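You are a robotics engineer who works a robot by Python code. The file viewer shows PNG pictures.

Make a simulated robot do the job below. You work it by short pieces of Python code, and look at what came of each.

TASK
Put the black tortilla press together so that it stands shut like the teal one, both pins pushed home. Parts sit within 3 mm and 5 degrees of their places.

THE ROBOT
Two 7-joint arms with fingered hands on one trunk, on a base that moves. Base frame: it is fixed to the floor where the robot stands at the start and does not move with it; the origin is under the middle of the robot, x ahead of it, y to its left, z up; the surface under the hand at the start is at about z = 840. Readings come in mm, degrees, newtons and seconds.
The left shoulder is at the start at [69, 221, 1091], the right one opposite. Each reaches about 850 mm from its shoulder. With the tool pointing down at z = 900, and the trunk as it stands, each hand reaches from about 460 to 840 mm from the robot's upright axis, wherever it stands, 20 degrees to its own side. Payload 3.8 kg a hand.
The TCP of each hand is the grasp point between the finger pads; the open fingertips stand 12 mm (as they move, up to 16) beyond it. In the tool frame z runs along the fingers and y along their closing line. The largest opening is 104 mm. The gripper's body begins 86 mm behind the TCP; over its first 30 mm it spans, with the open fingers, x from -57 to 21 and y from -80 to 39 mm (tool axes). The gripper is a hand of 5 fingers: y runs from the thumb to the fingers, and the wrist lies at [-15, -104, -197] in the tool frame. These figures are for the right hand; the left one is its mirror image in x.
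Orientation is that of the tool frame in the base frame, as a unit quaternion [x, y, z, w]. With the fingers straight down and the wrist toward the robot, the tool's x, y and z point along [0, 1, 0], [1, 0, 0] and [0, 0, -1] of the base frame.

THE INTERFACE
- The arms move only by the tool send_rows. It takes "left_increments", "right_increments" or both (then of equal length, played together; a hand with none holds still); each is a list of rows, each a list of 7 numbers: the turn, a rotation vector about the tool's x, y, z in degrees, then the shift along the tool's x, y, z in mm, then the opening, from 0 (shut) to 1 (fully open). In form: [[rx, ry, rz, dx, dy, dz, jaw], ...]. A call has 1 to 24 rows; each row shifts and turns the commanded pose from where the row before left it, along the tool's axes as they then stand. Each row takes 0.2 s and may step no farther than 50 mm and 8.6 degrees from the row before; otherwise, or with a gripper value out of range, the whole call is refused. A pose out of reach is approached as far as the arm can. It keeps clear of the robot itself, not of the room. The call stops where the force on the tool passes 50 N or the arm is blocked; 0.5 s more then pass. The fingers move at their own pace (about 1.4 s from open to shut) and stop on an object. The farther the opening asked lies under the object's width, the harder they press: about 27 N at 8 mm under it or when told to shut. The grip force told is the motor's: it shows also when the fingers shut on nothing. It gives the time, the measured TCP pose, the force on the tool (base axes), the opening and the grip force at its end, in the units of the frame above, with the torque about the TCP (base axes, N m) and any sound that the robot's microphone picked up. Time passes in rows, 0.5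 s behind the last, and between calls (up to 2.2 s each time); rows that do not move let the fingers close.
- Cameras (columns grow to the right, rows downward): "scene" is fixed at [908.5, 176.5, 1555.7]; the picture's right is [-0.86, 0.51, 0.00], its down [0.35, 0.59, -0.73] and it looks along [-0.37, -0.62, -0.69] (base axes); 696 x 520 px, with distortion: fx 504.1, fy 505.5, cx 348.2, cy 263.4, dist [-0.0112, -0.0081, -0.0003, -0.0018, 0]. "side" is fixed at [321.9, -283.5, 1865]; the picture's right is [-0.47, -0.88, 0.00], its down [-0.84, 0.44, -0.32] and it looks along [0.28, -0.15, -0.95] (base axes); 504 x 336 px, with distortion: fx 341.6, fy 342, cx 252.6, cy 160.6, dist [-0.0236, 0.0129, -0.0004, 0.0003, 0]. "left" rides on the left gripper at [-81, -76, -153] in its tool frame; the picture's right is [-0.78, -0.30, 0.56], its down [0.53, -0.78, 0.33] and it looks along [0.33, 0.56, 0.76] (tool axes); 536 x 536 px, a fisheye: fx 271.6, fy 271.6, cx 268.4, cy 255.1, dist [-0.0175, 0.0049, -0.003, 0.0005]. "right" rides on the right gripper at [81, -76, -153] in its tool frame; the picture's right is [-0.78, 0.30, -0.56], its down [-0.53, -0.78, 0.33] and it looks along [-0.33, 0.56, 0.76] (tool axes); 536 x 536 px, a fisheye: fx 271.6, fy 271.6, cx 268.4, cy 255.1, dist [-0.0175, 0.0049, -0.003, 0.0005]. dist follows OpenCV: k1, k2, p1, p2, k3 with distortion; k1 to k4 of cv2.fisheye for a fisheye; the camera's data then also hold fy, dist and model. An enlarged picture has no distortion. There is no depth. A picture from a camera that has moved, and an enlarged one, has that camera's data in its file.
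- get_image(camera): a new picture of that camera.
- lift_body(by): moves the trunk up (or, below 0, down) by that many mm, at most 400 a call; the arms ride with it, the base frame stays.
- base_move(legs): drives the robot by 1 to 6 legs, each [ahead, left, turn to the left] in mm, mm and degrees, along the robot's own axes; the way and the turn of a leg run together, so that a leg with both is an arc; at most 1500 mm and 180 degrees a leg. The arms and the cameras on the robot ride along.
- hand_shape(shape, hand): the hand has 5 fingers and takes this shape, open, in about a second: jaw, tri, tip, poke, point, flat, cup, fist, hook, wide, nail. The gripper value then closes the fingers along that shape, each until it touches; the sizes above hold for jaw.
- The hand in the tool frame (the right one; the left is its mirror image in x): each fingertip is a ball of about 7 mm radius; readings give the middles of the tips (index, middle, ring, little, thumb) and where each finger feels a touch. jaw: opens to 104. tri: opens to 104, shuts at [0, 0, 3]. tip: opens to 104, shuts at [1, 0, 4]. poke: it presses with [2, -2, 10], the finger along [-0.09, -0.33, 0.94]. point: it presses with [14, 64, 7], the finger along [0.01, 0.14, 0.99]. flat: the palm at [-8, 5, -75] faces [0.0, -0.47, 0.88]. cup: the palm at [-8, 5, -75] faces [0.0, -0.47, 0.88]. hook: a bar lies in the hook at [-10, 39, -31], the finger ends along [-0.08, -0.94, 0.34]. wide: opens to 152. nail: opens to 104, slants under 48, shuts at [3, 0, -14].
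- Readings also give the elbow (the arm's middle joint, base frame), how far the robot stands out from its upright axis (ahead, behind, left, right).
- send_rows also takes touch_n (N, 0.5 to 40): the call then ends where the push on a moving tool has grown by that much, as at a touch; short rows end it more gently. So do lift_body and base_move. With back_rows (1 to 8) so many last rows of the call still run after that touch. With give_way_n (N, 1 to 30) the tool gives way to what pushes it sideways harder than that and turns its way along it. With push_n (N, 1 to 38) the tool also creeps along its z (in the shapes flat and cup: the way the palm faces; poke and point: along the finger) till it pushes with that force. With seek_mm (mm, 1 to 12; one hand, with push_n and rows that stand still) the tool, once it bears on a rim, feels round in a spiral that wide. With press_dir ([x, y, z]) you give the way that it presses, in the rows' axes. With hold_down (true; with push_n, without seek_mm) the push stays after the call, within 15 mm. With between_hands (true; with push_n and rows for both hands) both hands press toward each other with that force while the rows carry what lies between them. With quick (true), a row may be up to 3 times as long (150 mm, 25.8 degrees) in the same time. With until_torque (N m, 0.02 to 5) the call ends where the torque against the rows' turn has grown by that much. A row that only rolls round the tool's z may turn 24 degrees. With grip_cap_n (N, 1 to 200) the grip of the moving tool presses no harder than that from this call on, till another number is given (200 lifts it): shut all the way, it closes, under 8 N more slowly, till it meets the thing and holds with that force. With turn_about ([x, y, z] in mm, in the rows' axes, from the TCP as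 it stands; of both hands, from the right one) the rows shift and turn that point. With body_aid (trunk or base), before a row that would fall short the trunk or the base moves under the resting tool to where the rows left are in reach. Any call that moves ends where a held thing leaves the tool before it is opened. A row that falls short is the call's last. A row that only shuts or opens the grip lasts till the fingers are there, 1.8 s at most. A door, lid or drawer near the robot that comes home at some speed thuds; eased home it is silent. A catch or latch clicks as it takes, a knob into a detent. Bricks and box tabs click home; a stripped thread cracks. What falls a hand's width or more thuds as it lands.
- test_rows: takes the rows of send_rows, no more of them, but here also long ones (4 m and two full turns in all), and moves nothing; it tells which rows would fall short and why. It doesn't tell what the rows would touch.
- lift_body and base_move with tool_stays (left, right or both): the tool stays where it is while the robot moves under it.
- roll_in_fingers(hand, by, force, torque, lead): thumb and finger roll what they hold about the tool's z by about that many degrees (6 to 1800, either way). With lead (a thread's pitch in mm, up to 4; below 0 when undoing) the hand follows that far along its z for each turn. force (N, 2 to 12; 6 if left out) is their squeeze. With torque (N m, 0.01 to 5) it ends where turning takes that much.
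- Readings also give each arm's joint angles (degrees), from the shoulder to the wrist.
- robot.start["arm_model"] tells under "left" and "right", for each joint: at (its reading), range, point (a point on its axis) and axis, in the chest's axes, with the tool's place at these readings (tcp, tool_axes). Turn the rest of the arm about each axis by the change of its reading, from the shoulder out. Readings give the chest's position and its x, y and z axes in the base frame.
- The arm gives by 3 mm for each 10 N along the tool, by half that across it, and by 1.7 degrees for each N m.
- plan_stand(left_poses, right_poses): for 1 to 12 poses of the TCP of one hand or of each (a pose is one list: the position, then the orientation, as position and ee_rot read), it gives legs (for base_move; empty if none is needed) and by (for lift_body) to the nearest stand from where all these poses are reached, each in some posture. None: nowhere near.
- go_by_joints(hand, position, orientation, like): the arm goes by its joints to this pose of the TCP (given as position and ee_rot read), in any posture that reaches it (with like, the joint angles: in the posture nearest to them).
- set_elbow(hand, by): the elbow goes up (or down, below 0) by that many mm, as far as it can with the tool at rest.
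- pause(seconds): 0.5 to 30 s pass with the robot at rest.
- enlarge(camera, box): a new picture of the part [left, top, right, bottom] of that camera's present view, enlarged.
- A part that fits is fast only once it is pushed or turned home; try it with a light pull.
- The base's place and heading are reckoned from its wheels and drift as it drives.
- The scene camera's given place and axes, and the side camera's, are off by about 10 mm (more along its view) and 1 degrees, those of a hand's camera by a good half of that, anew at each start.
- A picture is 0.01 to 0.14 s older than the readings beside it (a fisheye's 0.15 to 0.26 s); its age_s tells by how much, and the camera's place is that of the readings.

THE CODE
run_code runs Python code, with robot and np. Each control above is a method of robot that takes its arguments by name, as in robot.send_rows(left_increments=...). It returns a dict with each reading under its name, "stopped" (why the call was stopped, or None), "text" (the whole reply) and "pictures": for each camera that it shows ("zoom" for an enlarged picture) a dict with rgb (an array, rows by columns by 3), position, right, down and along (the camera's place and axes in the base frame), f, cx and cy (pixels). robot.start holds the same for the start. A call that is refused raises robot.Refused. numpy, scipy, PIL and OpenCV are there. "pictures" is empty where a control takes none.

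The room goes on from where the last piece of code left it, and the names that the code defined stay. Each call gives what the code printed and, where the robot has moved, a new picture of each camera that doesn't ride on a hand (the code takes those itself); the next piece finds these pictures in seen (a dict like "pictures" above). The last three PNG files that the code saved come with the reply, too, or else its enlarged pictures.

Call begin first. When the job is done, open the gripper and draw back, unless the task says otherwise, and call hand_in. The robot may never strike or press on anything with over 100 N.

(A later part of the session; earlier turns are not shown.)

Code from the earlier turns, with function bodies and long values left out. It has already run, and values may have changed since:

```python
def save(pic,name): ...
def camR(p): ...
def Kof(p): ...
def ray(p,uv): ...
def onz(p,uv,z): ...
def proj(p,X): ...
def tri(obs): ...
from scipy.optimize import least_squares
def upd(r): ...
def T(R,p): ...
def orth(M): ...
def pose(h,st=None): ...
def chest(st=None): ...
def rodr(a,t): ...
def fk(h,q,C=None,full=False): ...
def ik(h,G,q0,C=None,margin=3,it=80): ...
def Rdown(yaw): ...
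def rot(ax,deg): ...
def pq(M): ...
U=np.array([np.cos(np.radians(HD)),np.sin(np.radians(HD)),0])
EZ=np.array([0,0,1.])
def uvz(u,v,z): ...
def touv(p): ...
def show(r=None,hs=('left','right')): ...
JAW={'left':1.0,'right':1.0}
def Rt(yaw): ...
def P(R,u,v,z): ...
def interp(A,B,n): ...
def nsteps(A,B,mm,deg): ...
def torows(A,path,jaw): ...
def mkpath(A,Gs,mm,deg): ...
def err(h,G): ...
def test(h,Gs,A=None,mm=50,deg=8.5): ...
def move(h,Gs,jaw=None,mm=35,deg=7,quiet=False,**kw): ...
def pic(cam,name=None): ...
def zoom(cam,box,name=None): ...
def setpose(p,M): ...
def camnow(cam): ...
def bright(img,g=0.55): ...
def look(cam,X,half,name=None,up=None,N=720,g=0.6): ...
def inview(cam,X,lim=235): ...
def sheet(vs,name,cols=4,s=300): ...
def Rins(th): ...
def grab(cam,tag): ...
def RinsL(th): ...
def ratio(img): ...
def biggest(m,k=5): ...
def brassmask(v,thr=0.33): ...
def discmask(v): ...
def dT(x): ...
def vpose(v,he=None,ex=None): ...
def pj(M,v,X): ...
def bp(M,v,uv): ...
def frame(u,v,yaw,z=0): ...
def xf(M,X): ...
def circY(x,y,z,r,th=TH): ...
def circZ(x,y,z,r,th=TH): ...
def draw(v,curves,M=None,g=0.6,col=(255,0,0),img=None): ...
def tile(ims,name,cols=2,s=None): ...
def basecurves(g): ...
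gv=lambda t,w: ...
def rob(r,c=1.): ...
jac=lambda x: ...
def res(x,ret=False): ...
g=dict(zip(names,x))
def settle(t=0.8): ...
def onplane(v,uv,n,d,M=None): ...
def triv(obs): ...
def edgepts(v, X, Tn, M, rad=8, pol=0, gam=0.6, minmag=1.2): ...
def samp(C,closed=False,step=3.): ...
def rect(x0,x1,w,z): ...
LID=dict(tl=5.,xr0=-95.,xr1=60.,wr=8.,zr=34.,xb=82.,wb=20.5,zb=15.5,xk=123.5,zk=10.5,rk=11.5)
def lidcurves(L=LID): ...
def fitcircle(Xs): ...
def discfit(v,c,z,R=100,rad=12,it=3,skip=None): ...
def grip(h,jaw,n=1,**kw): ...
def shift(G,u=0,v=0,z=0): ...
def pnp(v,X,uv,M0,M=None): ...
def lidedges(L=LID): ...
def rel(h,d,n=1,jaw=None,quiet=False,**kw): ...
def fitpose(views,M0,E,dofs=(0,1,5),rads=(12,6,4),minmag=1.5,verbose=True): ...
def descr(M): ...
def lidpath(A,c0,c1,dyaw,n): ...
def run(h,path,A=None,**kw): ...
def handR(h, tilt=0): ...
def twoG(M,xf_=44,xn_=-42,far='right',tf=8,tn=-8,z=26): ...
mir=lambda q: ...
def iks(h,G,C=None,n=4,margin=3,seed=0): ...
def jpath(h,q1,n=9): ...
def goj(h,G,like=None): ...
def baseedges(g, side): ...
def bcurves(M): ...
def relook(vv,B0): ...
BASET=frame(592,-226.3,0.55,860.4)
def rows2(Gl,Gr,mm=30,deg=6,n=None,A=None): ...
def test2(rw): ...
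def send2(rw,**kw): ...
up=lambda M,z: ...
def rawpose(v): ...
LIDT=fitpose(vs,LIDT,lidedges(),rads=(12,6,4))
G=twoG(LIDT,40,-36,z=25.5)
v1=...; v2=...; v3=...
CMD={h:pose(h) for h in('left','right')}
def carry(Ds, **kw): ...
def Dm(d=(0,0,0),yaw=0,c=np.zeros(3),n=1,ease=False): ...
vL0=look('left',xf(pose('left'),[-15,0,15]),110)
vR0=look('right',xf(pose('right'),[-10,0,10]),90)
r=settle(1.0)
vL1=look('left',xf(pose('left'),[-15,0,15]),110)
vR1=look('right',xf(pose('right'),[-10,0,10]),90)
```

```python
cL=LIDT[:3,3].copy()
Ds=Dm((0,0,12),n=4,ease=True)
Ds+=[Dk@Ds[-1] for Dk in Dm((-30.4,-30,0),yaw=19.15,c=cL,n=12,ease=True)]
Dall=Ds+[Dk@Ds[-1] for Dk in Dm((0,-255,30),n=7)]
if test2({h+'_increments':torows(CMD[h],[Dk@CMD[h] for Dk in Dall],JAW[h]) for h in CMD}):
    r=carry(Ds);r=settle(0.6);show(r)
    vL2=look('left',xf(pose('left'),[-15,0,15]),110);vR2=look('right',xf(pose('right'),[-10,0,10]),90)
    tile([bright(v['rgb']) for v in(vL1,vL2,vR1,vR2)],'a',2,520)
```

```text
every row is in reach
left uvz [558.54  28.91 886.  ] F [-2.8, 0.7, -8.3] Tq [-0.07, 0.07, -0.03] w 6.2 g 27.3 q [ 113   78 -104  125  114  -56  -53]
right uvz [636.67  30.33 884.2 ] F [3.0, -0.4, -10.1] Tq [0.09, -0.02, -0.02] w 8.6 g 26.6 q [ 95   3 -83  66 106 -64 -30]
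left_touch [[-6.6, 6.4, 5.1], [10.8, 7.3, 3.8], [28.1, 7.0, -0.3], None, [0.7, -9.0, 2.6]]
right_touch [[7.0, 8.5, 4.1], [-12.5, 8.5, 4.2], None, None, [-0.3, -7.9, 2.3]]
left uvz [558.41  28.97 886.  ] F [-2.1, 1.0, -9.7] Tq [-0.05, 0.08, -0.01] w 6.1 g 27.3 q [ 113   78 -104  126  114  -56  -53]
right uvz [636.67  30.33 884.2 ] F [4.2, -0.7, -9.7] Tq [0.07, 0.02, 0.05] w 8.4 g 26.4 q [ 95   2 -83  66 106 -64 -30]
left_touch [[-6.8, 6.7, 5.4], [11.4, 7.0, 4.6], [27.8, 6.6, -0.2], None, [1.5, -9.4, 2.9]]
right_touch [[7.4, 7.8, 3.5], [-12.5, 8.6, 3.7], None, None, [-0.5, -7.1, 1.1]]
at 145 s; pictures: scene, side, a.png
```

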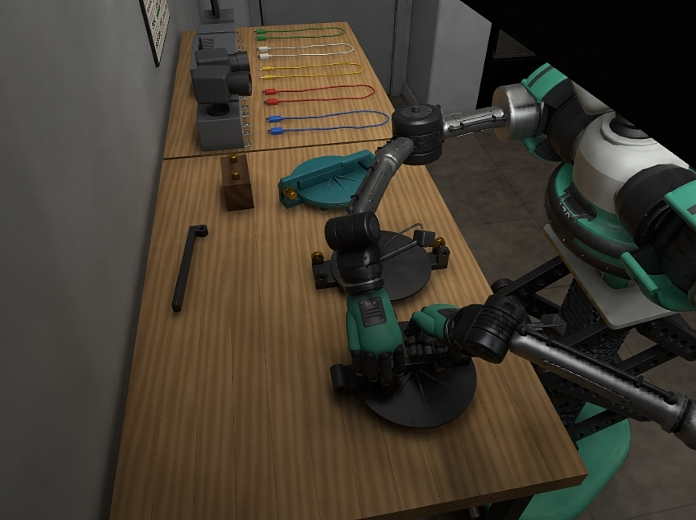

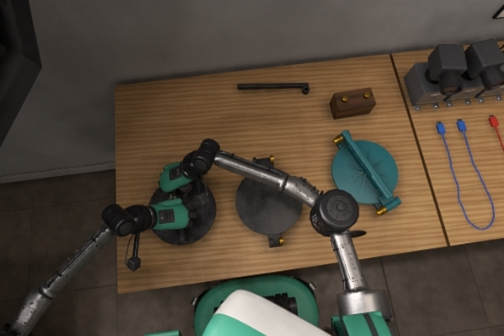

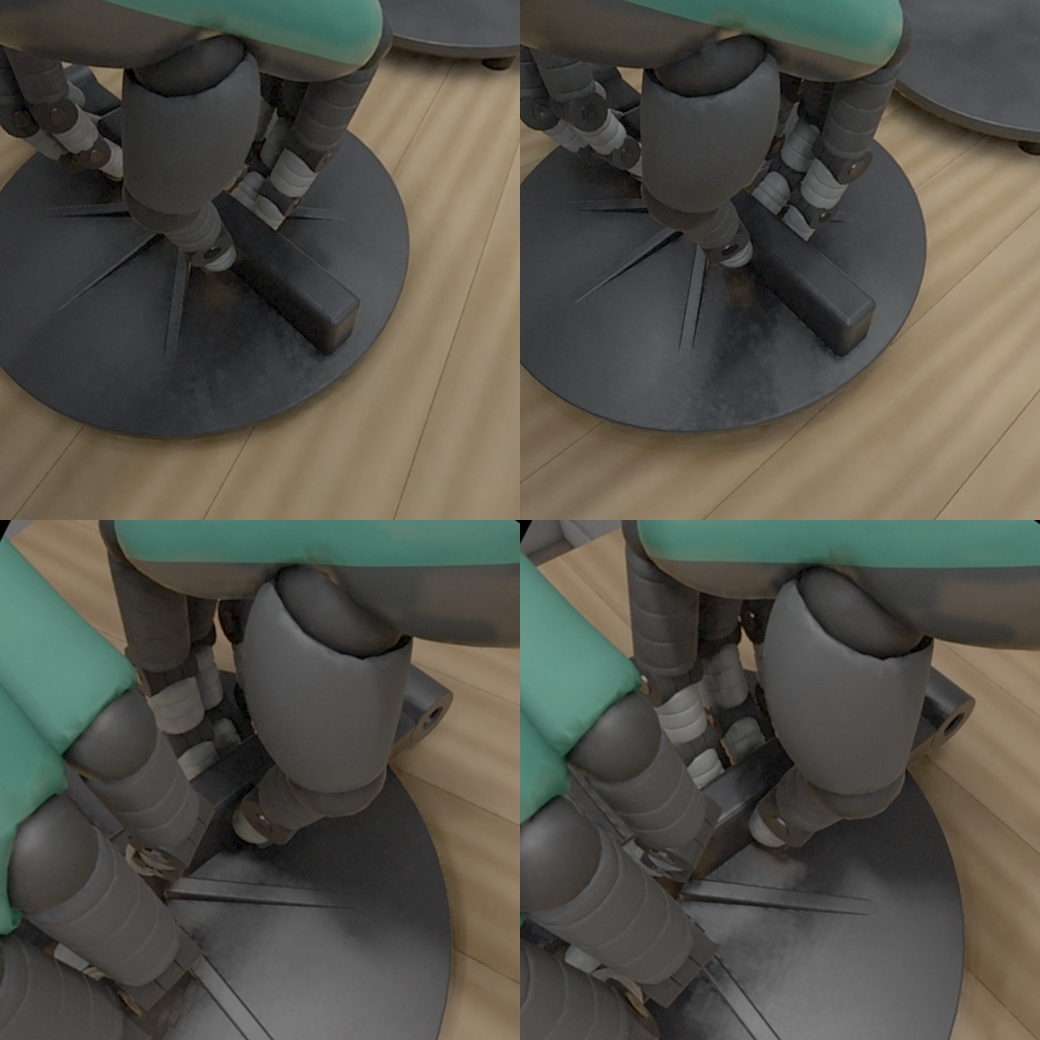

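```python
M0=frame(595,29.5,0.6,857)
vL2b=look('left',xf(M0,[-10,0,10]),125);vR2b=look('right',xf(M0,[45,0,10]),115);vS=look('scene',xf(M0,[10,0,10]),140)
LID.update(zr=33.5,xr0=-90.)
M=fitpose([vL2b,vR2b],M0,lidedges(),dofs=range(6),rads=(16,10,6,4))
tile([draw(v,[xf(M,c) for c in lidcurves()]) for v in(vL2b,vR2b)],'a',2)
```

```text
fit uvz [595.87  29.72 859.07] yaw 0.47 pitch -0.52 roll 0.06 inl 127 / 201
at 145 s; pictures: a.png
```

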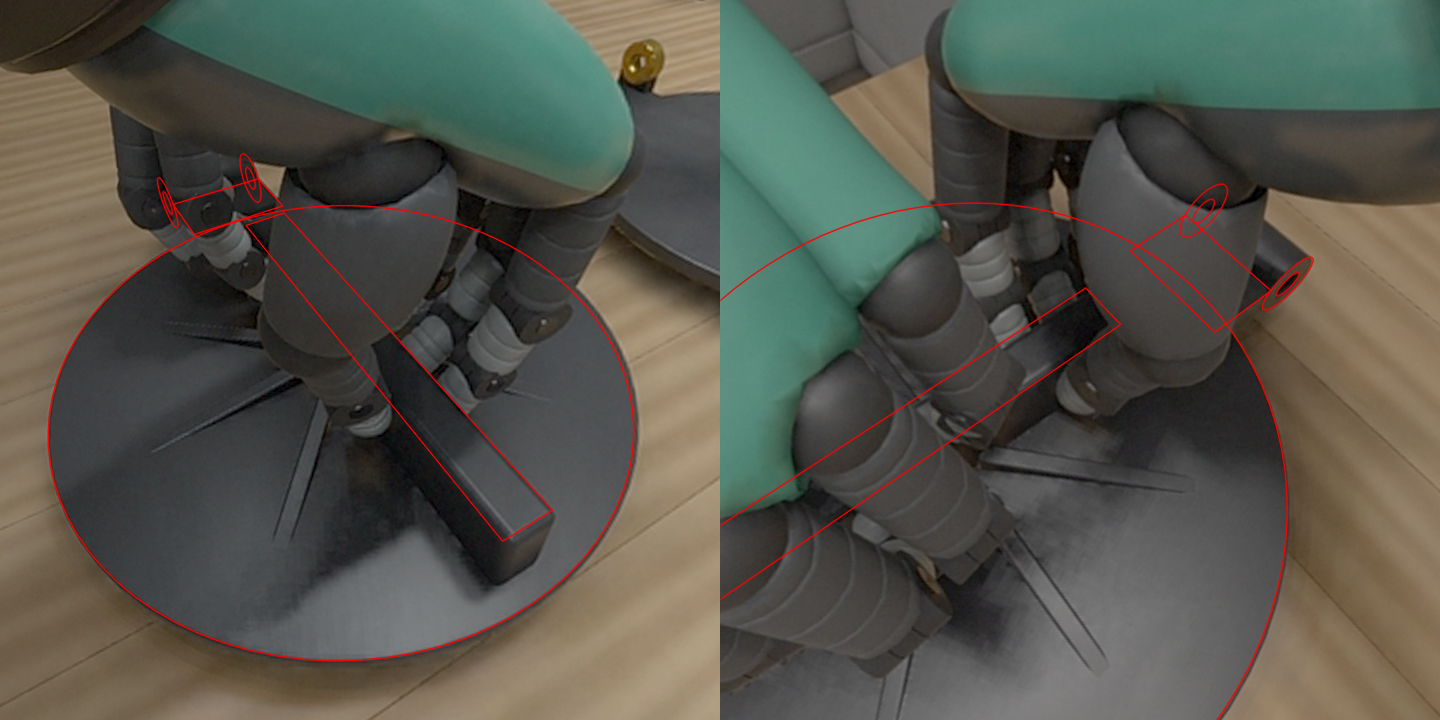

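```python
Ds=Dm((-3.5,0,35),n=6,ease=True)
Ds+=[Dk@Ds[-1] for Dk in Dm((0,-256,0),n=18,ease=True)]
r=carry(Ds);r=settle(0.7);show(r)
M0=frame(592.3,-226.3,0.5,894)
vL=look('left',xf(M0,[-25,0,0]),130);vR=look('right',xf(M0,[123,-20,-8]),45);vS=look('scene',xf(M0,[120,0,-8]),55);vD=look('side',xf(M0,[120,0,-8]),60)
tile([draw(vL,[xf(M0,c) for c in lidcurves()]),bright(vR['rgb']),bright(vS['rgb']),bright(vD['rgb'])],'a',2,600)
```

```text
left uvz [ 554.74 -228.73  921.7 ] F [-1.7, -0.1, -7.6] Tq [-0.05, 0.03, -0.05] w 6.1 g 27.1 q [ 120   30 -104  115  101  -42   -9]
right uvz [ 628.93 -226.58  921.  ] F [2.2, 0.0, -10.0] Tq [0.05, -0.02, 0.05] w 8.5 g 26.6 q [ 94  45 -77  95 116 -75 -41]
left_touch [[-8.5, 6.4, 4.9], [11.3, 7.1, 4.2], [28.9, 7.1, 0.1], None, [-0.6, -9.2, 3.3]]
right_touch [[2.5, 7.8, 2.8], [-12.2, 7.3, 4.0], [-21.3, 6.6, 1.9], None, [-1.2, -8.8, 2.5]]
left uvz [ 554.75 -229.05  921.5 ] F [-2.0, -0.3, -8.3] Tq [-0.05, 0.03, -0.16] w 6.8 g 27.1 q [ 120   30 -103  115  101  -42   -9]
right uvz [ 629.31 -226.43  921.1 ] F [2.7, 1.4, -10.0] Tq [0.06, -0.01, 0.05] w 8.5 g 26.9 q [ 94  45 -77  95 116 -75 -41]
left_touch [[-6.9, 6.9, 3.8], [11.8, 7.6, 4.0], [27.7, 6.9, 0.2], None, [-0.7, -9.3, 2.5]]
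right_touch [[2.2, 8.0, 3.1], [-11.3, 8.2, 3.7], [-21.1, 6.6, 1.8], None, [-2.2, -8.0, 1.7]]
at 152 s; pictures: scene, side, a.png
```

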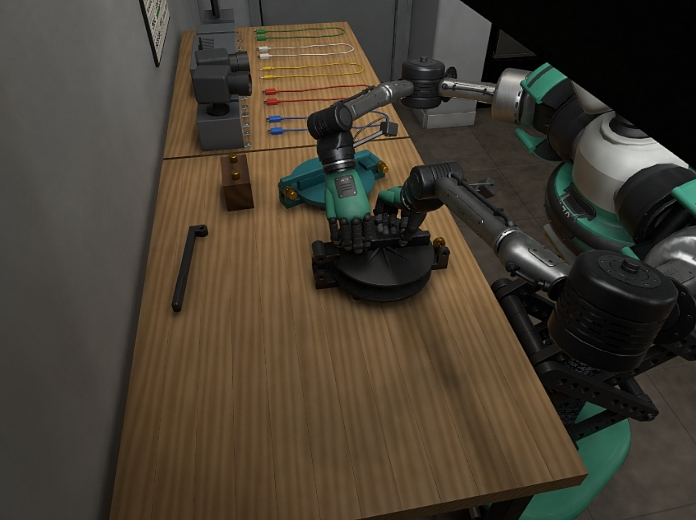

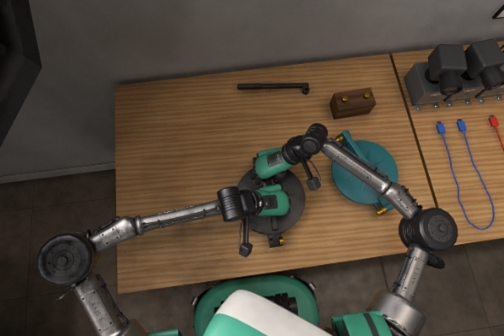

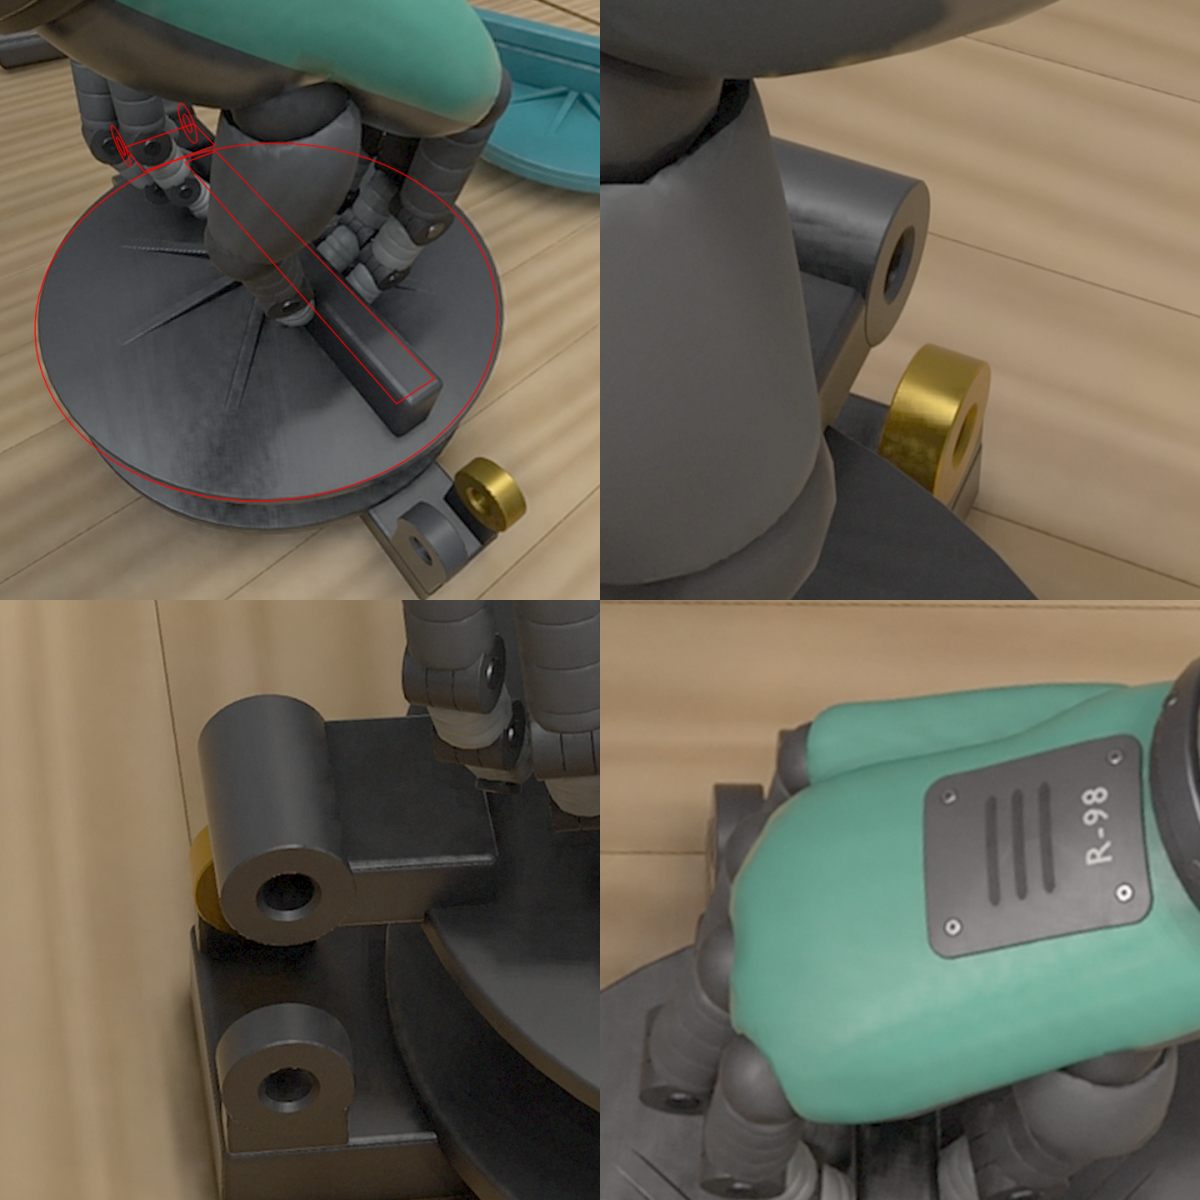

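```python
_rawpose=rawpose
def rawpose(v):
    if v['cam'] in('scene','side'): z=v['raw'];return T(camR(z),z['position'])
    return _rawpose(v)
def ringfit(v,uv,X0,Rm,radii=(5.2,11.9),arcs=None,rads=(8,4,3),show=None):
    # centre of concentric circles (axis = Y of Rm), kept at the range of X0; returns the centre and its pixel
    C=vpose(v);L=np.linalg.norm(X0-C[:3,3]);c=C[:3,3]+bp(C,v,uv)[0]*L
    E=[samp(circY(0,0,0,r,np.linspace(*(arcs[i] if arcs else (0,2*np.pi)),33)),False,1) for i,r in enumerate(radii)]
    X=np.vstack([e[0] for e in E])@Rm.T;Tn=np.vstack([e[1] for e in E])@Rm.T
    for rad in rads:
        q,n,ok=edgepts(v,X+c,Tn,C,rad,minmag=0.8)
        o=least_squares(lambda p:((pj(C,v,X[ok]+c+C[:3,:2]@p)-q[ok])*n[ok]).sum(1),np.zeros(2),loss='cauchy',f_scale=1.5);c=c+C[:3,:2]@o.x
    if show is not None: show+=[circY(0,0,0,r)@Rm.T+c for r in radii]
    return c,pj(C,v,c)
def reltri(items,Rb):
    # items: (view, true place of the reference, measured ref centre, measured target centre, offset of target from the point sought)
    A=np.zeros((3,3));b=np.zeros(3);Ls=[]
    for v,Xr,cr,ct,off in items:
        o=vpose(v)[:3,3]+(Xr-cr); d=ct+(Xr-cr)-o;d/=np.linalg.norm(d);Q=np.eye(3)-np.outer(d,d);A+=Q;b+=Q@(o-off);Ls.append((Q,o-off))
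    X=np.linalg.solve(A,b);return X,[round(float(np.linalg.norm(Q@(X-o))),2) for Q,o in Ls]
ZF=g['zf']-g['zt'];XF=123.5
def knuckle(vR,vS,pR,pS,Kg):
    Rb=BASET[:3,:3];Y=Rb[:,1];sR=[];sS=[]
    XR=xf(BASET,[XF,-31.5,ZF]);XS=xf(BASET,[XF,31.5,ZF])
    eR,_=ringfit(vR,pR[0],XR,Rb,arcs=[(0,6.28),(-.3,3.4)],show=sR);kR,_=ringfit(vR,pR[1],Kg-20.5*Y,Rb,show=sR)
    eS,_=ringfit(vS,pS[0],XS,Rb,arcs=[(0,6.28),(-.3,3.4)],show=sS);kS,_=ringfit(vS,pS[1],Kg+20.5*Y,Rb,show=sS)
    X,e=reltri([(vR,XR,eR,kR,-20.5*Y),(vS,XS,eS,kS,20.5*Y)],Rb)
    print('ref shifts',touv(XR-eR),touv(XS-eS));print('knuckle rel. to its place',xf(np.linalg.inv(BASET),X)-[XF,0,ZF],e)
    tile([draw(vR,sR),draw(vS,sS)],'a',2,600);return X
K=knuckle(vR,vS,[(439,516),(362,317)],[(348,587),(346,355)],xf(M0,[XF,0,10.5]))
M=fitpose([vL],M0,lidedges(),dofs=(0,1,2,5),rads=(12,6,4));Mb=fitpose([vL],BASET,baseedges(g,1),dofs=(0,1),rads=(12,6,4))
```

```text
ref shifts [0.04 1.02 0.33] [-2.51 -0.63  0.86]
knuckle rel. to its place [-0.87 -0.1  36.82] [0.1, 0.1]
fit uvz [ 591.25 -227.9   896.11] yaw -0.21 pitch 0.00 roll 0.00 inl 105 / 151
fit uvz [ 592.37 -229.17  860.4 ] yaw 0.55 pitch 0.00 roll 0.00 inl 100 / 154
at 152 s; pictures: a.png
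```

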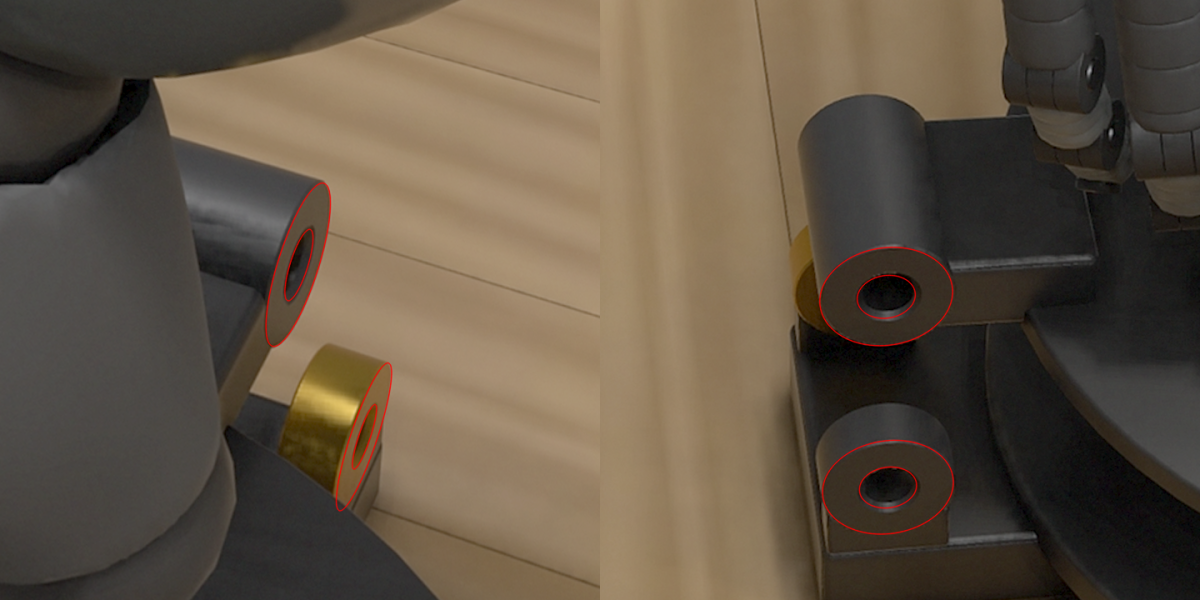

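```python
r=carry(Dm((0.9,0,-11),yaw=0.6,c=K,n=6,ease=True));r=settle(0.6)
def kn(h):
    Kg=xf(BASET,[XF,0,ZF+h]);Y=BASET[:3,1]
    vR=look('right',xf(BASET,[XF,-25,ZF+h/2]),40);vS=look('scene',xf(BASET,[XF,20,ZF+h/2]),45)
    return vR,vS,Kg,[pj(vpose(vR),vR,X) for X in(xf(BASET,[XF,-31.5,ZF]),Kg-20.5*Y)],[pj(vpose(vS),vS,X+uvz(2.5,.63,-.86)) for X in(xf(BASET,[XF,31.5,ZF]),Kg+20.5*Y)]
vR,vS,Kg,pR,pS=kn(26)
_rf=ringfit
def ringfit(*a,**k):
    k.setdefault('rads',(16,10,5,3));return _rf(*a,**k)
K=knuckle(vR,vS,pR,pS,Kg)
```

```text
left uvz [ 556.87 -230.37  911.2 ] F [-1.7, -1.4, -9.1] Tq [-0.01, 0.01, -0.12] w 7.2 g 26.9 q [ 119   30 -104  115   99  -41   -8]
right uvz [ 630.72 -227.6   911.4 ] F [1.7, 0.6, -9.5] Tq [0.02, 0.0, 0.03] w 8.5 g 27.6 q [ 93  45 -77  94 115 -74 -42]
left_touch [[-3.8, 6.8, 4.5], [11.8, 6.4, 3.2], [27.5, 6.7, 0.1], None, [-1.1, -8.8, 2.7]]
right_touch [[1.8, 7.9, 3.5], [-11.9, 7.6, 4.1], [-20.7, 6.9, 1.9], None, [-1.2, -8.3, 3.3]]
ref shifts [-0.83  1.12 -0.3 ] [-2.75 -0.82  1.1 ]
knuckle rel. to its place [-0.71 -0.54 25.28] [0.22, 0.22]
at 154 s; pictures: scene, side, a.png
```

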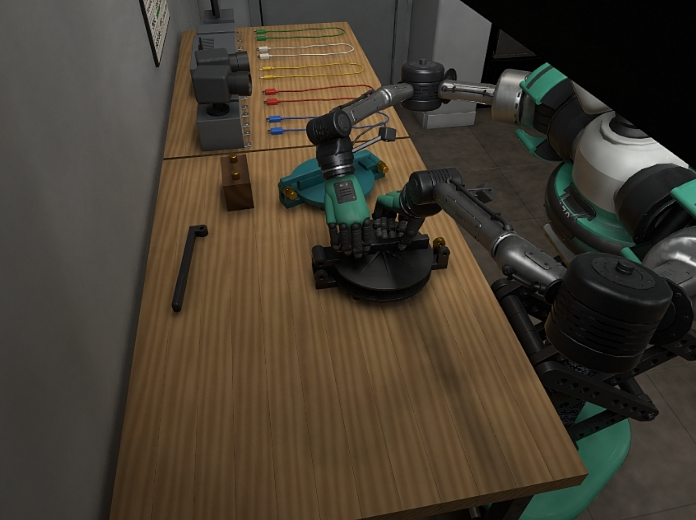

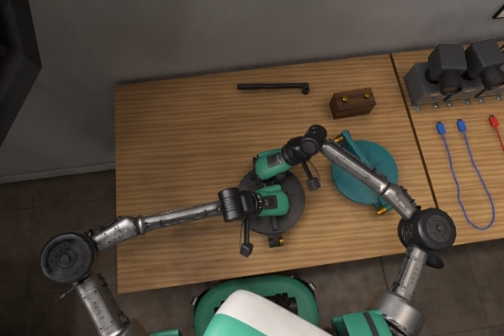

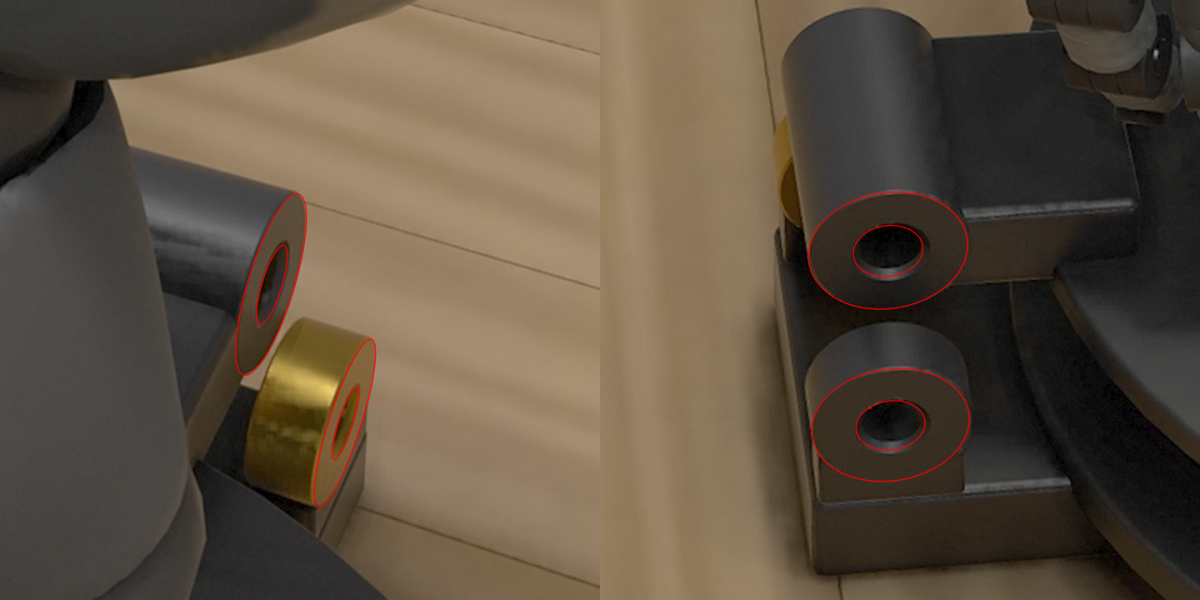

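```python
r=carry(Dm((0.5,0.5,0),n=2))
r=carry(Dm((0,0,-7),n=7));r=settle(0.5);show(r)
if r['left_contact_force'][2]+r['right_contact_force'][2]<-16 and r['right_contact_force'][2]<-8:
    r=carry(Dm((0,0,-12),n=10));r=settle(0.6);show(r)
    vR,vS,Kg,pR,pS=kn(6)
    tile([bright(vR['rgb']),bright(vS['rgb'])],'a',2,600)
else:
    vR,vS,Kg,pR,pS=kn(22);tile([bright(vR['rgb']),bright(vS['rgb'])],'a',2,600)
```

```text
left uvz [ 557.29 -229.25  912.1 ] F [-1.4, -1.5, -9.3] Tq [-0.02, 0.01, -0.13] w 6.9 g 26.5 q [ 119   30 -104  115   99  -41   -8]
right uvz [ 631.01 -226.95  910.9 ] F [0.7, 0.2, -10.1] Tq [0.03, -0.01, 0.05] w 8.5 g 26.9 q [ 93  45 -77  94 115 -74 -42]
left_touch [[-4.0, 7.2, 5.0], [10.9, 7.0, 4.8], [27.7, 7.3, -0.6], None, [-0.9, -9.2, 3.0]]
right_touch [[1.4, 8.6, 3.1], [-11.7, 7.5, 5.1], None, None, [-1.9, -7.7, 2.9]]
left uvz [ 556.82 -228.03  904.5 ] F [0.2, -1.3, -8.9] Tq [-0.08, 0.04, -0.04] w 6.9 g 26.9 q [ 119   30 -105  115   97  -40   -7]
right uvz [ 631.2  -225.49  903.3 ] F [-0.3, 1.0, -10.5] Tq [0.06, 0.03, -0.02] w 7.9 g 26.9 q [ 93  45 -78  94 115 -73 -42]
left_touch [[-3.4, 6.6, 3.1], [12.0, 6.6, 3.7], [28.5, 6.7, 0.3], None, [0.2, -9.3, 3.1]]
right_touch [[7.0, 8.4, 3.4], [-12.4, 8.3, 4.3], None, None, [-1.6, -8.3, 3.1]]
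left uvz [ 556.79 -227.94  904.5 ] F [-0.2, -0.7, -7.8] Tq [-0.06, 0.04, -0.08] w 6.9 g 27.1 q [ 119   30 -105  115   97  -40   -7]
right uvz [ 631.23 -225.58  903.3 ] F [0.3, 0.2, -9.7] Tq [0.04, 0.04, -0.04] w 7.9 g 27.8 q [ 93  45 -78  94 115 -73 -42]
left_touch [[-4.2, 7.3, 4.3], [11.8, 7.4, 3.3], [28.1, 7.1, 0.0], None, [-0.3, -8.6, 3.3]]
right_touch [[8.0, 8.9, 3.9], [-12.4, 7.8, 3.5], None, None, [-2.3, -8.2, 2.5]]
left uvz [ 556.85 -227.81  892.5 ] F [-2.5, 1.3, -8.1] Tq [-0.05, 0.08, -0.02] w 7.0 g 27.2 q [ 118   30 -106  115   95  -40   -6]
right uvz [ 630.85 -226.27  890.6 ] F [2.6, -0.2, -10.0] Tq [0.09, -0.04, -0.02] w 7.7 g 26.8 q [ 92  45 -79  94 114 -72 -43]
left_touch [[-4.2, 7.9, 4.0], [12.1, 6.8, 3.0], [27.2, 6.9, -0.5], None, [-0.6, -9.3, 2.2]]
right_touch [[7.5, 8.1, 4.3], [-12.1, 8.1, 4.2], None, None, [-1.0, -7.9, 3.1]]
left uvz [ 556.27 -227.71  892.7 ] F [-2.7, 1.9, -9.3] Tq [-0.02, 0.04, -0.08] w 7.0 g 26.5 q [ 116   29 -106  114   94  -39   -6]
right uvz [ 630.31 -226.26  891.1 ] F [1.6, -1.2, -11.2] Tq [0.04, -0.04, 0.0] w 7.4 g 27.4 q [ 91  44 -79  94 114 -72 -44]
left_touch [[-3.5, 6.5, 3.5], [13.1, 7.4, 4.2], [27.9, 7.7, -0.4], None, [0.3, -8.4, 3.0]]
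right_touch [[6.9, 8.1, 4.4], [-12.6, 7.9, 3.8], None, None, [-0.5, -8.1, 3.1]]
at 160 s; pictures: scene, side, a.png
```

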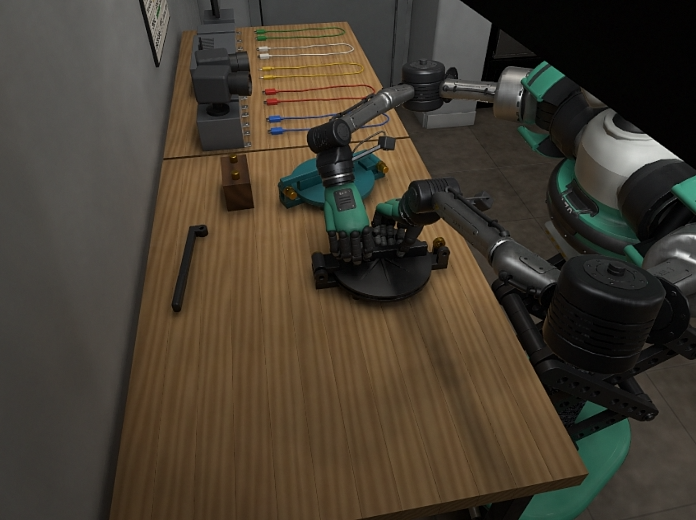

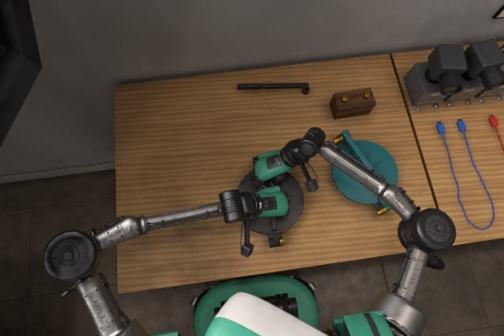

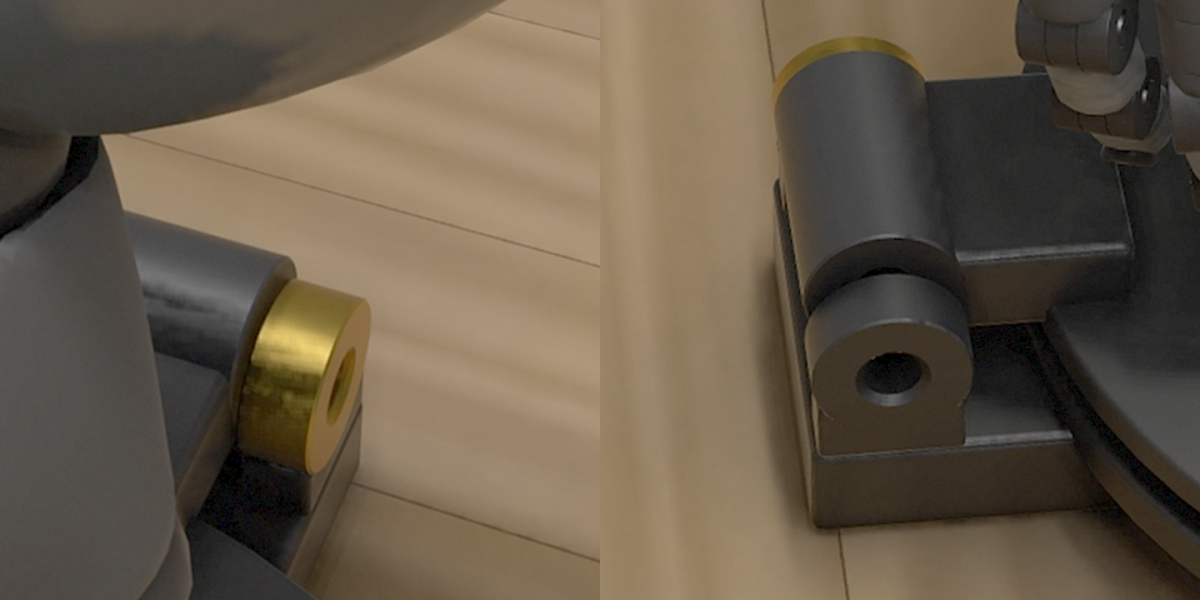

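```python
r=carry(Dm((0,0,-4),n=4))
for i in range(7):
    r=carry(Dm((0,0,-1.2),n=2))
    if r['left_contact_force'][2]+r['right_contact_force'][2]>-7: break
r=settle(0.5);show(r)
vR,vS,Kg,pR,pS=kn(0);vL=look('left',xf(BASET,[-40,0,0]),115);vS2=look('scene',xf(BASET,[0,0,0]),145)
tile([bright(v['rgb']) for v in(vR,vS,vL,vS2)],'a',2,600)
```

```text
left uvz [ 557.96 -229.31  888.8 ] F [-3.5, 1.1, -5.9] Tq [-0.02, 0.05, -0.07] w 7.0 g 27.4 q [ 116   29 -106  114   94  -39   -6]
right uvz [ 632.14 -225.98  887.8 ] F [3.4, -1.3, -9.4] Tq [0.05, 0.01, 0.03] w 8.2 g 26.9 q [ 91  44 -79  94 114 -72 -44]
left_touch [[-3.8, 7.3, 3.8], [11.7, 7.2, 4.1], [28.6, 8.0, 0.3], None, [0.0, -8.6, 2.7]]
right_touch [[8.2, 7.9, 4.3], [-10.9, 8.5, 4.1], None, None, [0.0, -8.4, 3.3]]
left uvz [ 557.68 -229.42  888.5 ] F [-2.6, 1.7, -1.3] Tq [-0.01, 0.05, -0.03] w 7.1 g 26.5 q [ 116   29 -106  115   94  -39   -6]
right uvz [ 632.14 -225.98  887.7 ] F [3.8, -1.4, -8.8] Tq [0.07, -0.02, 0.02] w 8.2 g 26.9 q [ 91  44 -79  94 114 -72 -44]
left_touch [[-4.7, 7.1, 3.7], [11.5, 7.7, 3.8], [27.6, 7.9, 0.3], None, [-0.5, -9.7, 2.9]]
right_touch [[8.2, 7.9, 3.4], [-11.3, 8.4, 4.0], None, None, [0.4, -7.8, 3.5]]
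left uvz [ 557.64 -229.33  888.5 ] F [-1.8, 2.1, -2.1] Tq [-0.05, 0.03, -0.01] w 7.1 g 27.2 q [ 116   29 -106  114   94  -39   -6]
right uvz [ 632.1  -225.89  887.6 ] F [2.8, -1.5, -7.0] Tq [0.05, -0.04, 0.03] w 8.3 g 27.1 q [ 91  44 -79  94 114 -72 -44]
left_touch [[-3.9, 6.5, 3.9], [11.8, 6.8, 4.3], [28.6, 7.5, 0.3], None, [0.1, -8.5, 2.6]]
right_touch [[7.7, 7.4, 4.0], [-11.2, 7.8, 3.9], None, None, [0.5, -8.5, 3.5]]
left uvz [ 555.61 -228.5   887.8 ] F [-0.7, 1.4, 3.8] Tq [-0.01, 0.05, -0.01] w 7.2 g 27.4 q [ 116   29 -106  114   94  -39   -6]
right uvz [ 631.65 -225.85  887.5 ] F [1.6, -1.7, -4.8] Tq [0.03, 0.01, 0.1] w 8.2 g 26.8 q [ 91  44 -79  93 114 -72 -45]
left_touch [[-3.5, 7.3, 4.6], [12.9, 7.5, 3.9], [27.9, 7.6, 0.5], None, [1.7, -9.5, 2.5]]
right_touch [[7.6, 8.3, 2.9], [-12.0, 7.4, 4.3], None, None, [0.5, -8.2, 3.1]]
left uvz [ 555.58 -228.41  887.8 ] F [0.0, 1.7, 3.7] Tq [-0.03, 0.01, 0.01] w 7.2 g 26.9 q [ 116   29 -106  114   94  -39   -6]
right uvz [ 631.65 -225.85  887.5 ] F [1.7, -2.4, -4.4] Tq [0.03, 0.01, 0.11] w 8.2 g 27.2 q [ 91  44 -79  93 114 -72 -45]
left_touch [[-4.4, 6.7, 4.7], [11.4, 7.2, 4.1], [28.2, 8.4, -0.3], None, [1.2, -8.8, 2.6]]
right_touch [[8.1, 8.5, 3.0], [-11.9, 7.8, 4.1], None, None, [-0.3, -7.9, 3.2]]
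at 163 s; pictures: scene, side, a.png
```

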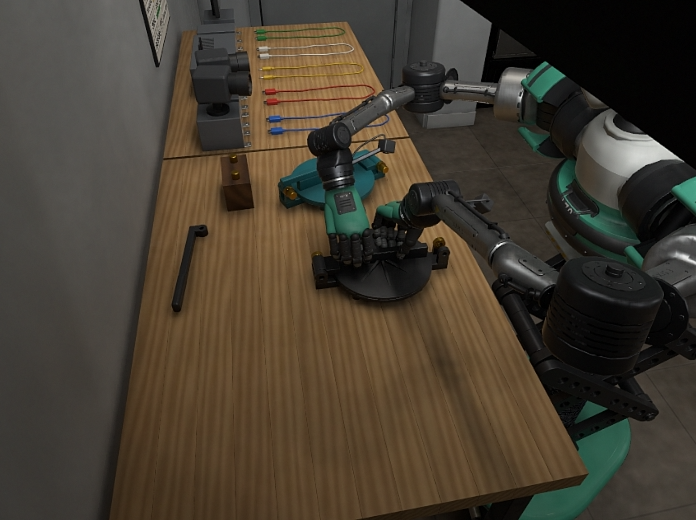

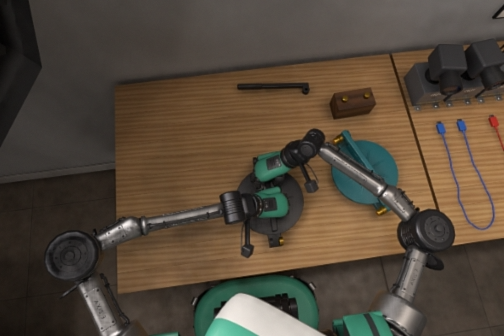

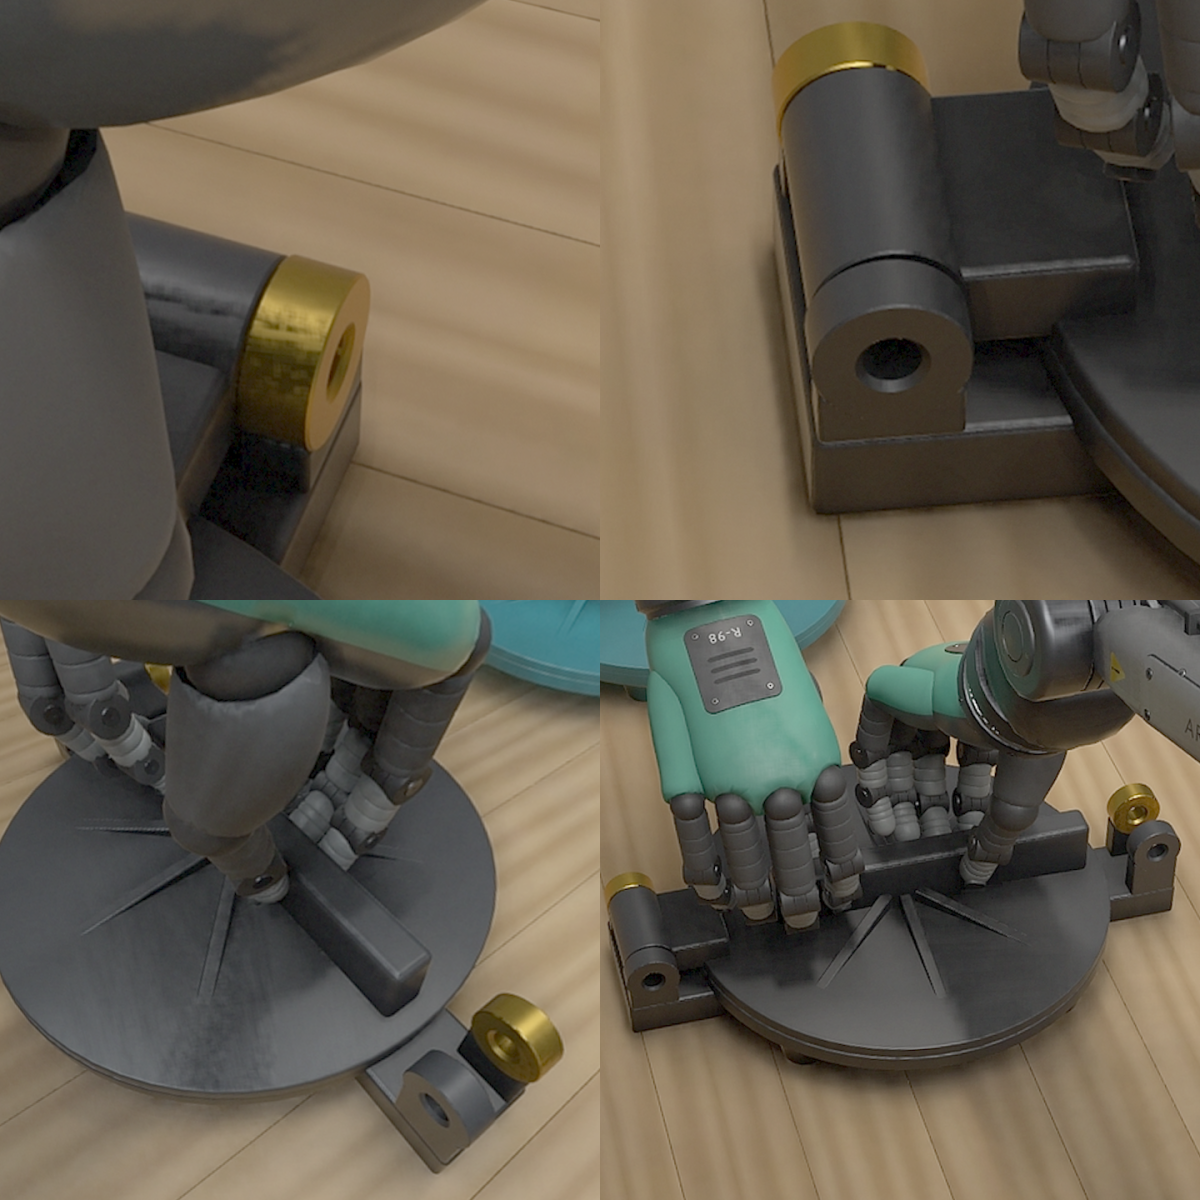

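```python
for j in (0.14,0.2,0.36):
    JAW['left']=JAW['right']=j
    r=upd(robot.send_rows(**{h+'_increments':[[0,0,0,0,0,0,j]]*2 for h in('left','right')}))
show(r)
r=carry(Dm((0,0,60),n=8,ease=True))
move('left',P(Rt(-75),540,-20,1000))
G=P(Rins(50),690,-320,960)
if test('right',[shift(pose('right'),v=-40,z=30),G]): move('right',[shift(pose('right'),v=-40,z=30),G])
settle()
vR=look('right',xf(BASET,[XF,0,ZF]),45);vS=look('scene',xf(BASET,[XF,0,ZF]),45);vR2=look('right',xf(BASET,[0,0,10]),145);vS2=look('scene',xf(BASET,[0,0,0]),145)
tile([bright(v['rgb']) for v in(vR,vS,vR2,vS2)],'a',2,600)
```

```text
left uvz [ 556.59 -227.7   888.6 ] F [0.6, -0.5, -0.7] Tq [0.01, 0.04, 0.01] w 35.3 g 0.0 q [ 116   29 -106  114   94  -39   -6]
right uvz [ 632.23 -225.95  887.8 ] F [0.7, -1.0, 0.5] Tq [0.0, -0.02, -0.02] w 34.4 g 0.1 q [ 90  44 -79  93 114 -72 -45]
left uvz [ 557.75 -228.21  945.4 ] F [0.1, 0.1, -0.8] Tq [0.02, -0.04, 0.04] w 35.5 g 0.1 q [ 118   30 -100  114  100  -45   -8]
right uvz [ 631.6  -225.98  943.6 ] F [-0.6, -0.3, 0.3] Tq [0.01, 0.0, 0.03] w 34.4 g 0.0 q [ 94  44 -76  92 116 -77 -42]
left uvz [539.85 -20.43 997.3 ] F [0.3, 0.7, 0.6] Tq [-0.01, 0.04, -0.02] w 35.5 g 0.2 q [120  72 -93 127 117 -63 -21]
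   err [0.15 0.43 2.7 ] 0.57
right 13 rows: every row is in reach
right uvz [ 691.15 -320.58  959.9 ] F [-0.3, -0.7, -0.6] Tq [-0.04, -0.03, 0.03] w 34.5 g 0.1 q [ 96  75 -81 115  90 -41  54]
   err [-1.15  0.58  0.1 ] 0.4
at 178 s; pictures: scene, side, a.png
```

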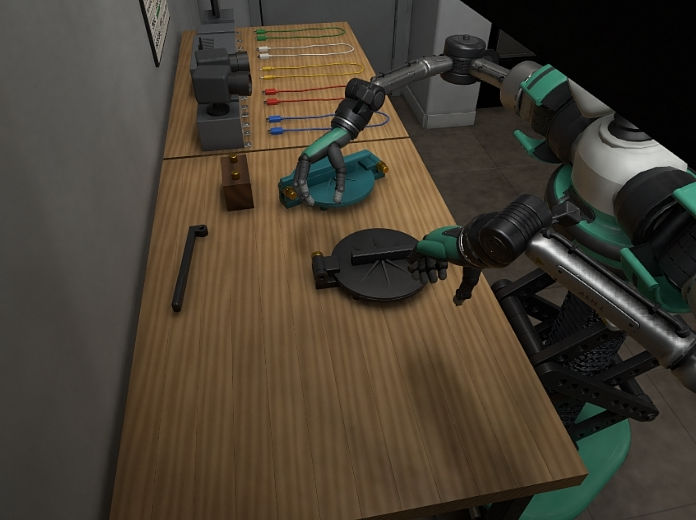

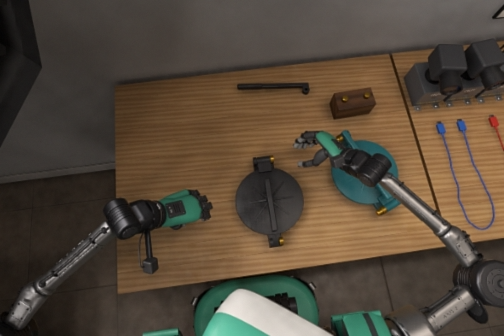

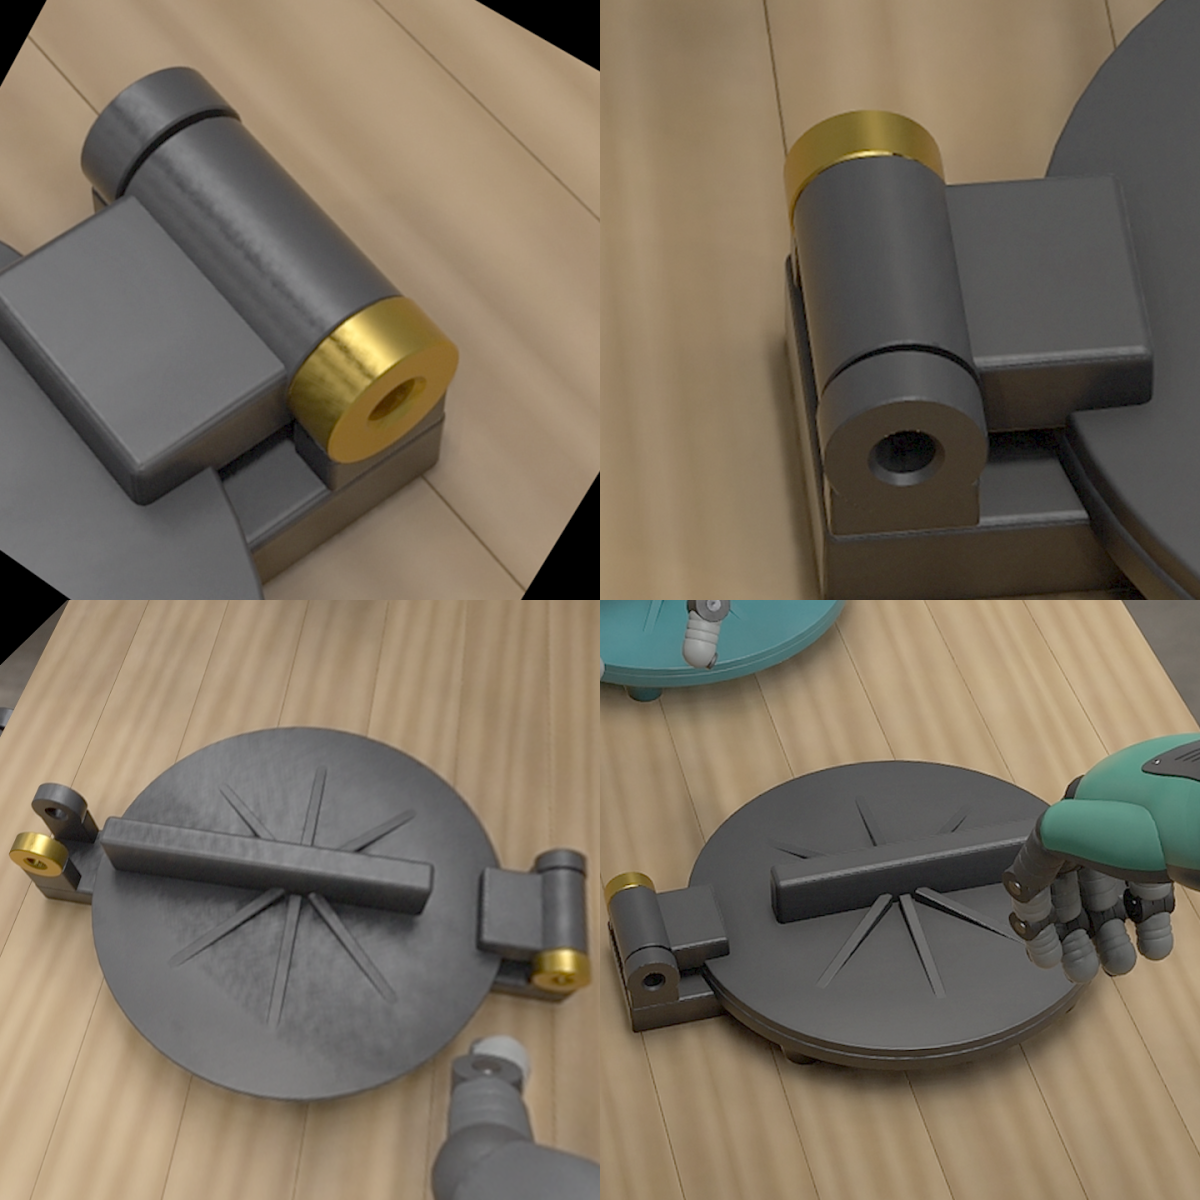

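```python
G=P(Rt(-30),712,-335,960)
if test('right',G): move('right',G)
settle()
vT=look('right',xf(BASET,[XF-5,0,ZF]),42,'a',up=U,N=840)
print(touv(vpose(vT)[:3,3]))
G=P(Rt(0),830,-620,1030)
Gs=[P(Rt(-20),730,-400,1030),G]
if test('right',Gs): move('right',Gs);settle();vp1=look('right',uvz(868,-510,930),75,'b')
```

```text
right 6 rows: every row is in reach
right uvz [ 709.78 -333.87  960.8 ] F [-0.6, -1.1, 0.2] Tq [0.03, 0.0, 0.0] w 34.5 g 0.0 q [110  47 -88 108  61 -95  87]
   err [ 2.22 -1.13 -0.8 ] 0.44
[ 681.99 -232.58 1114.16]
right 7 rows: every row is in reach
right uvz [ 832.45 -620.1  1029.  ] F [0.2, 0.4, 0.5] Tq [0.01, 0.03, 0.0] w 34.5 g 0.0 q [111  49 -77  44  84 -72  -6]
   err [-2.45  0.1   1.  ] 0.48
at 184 s; pictures: scene, side, a.png, b.png
```

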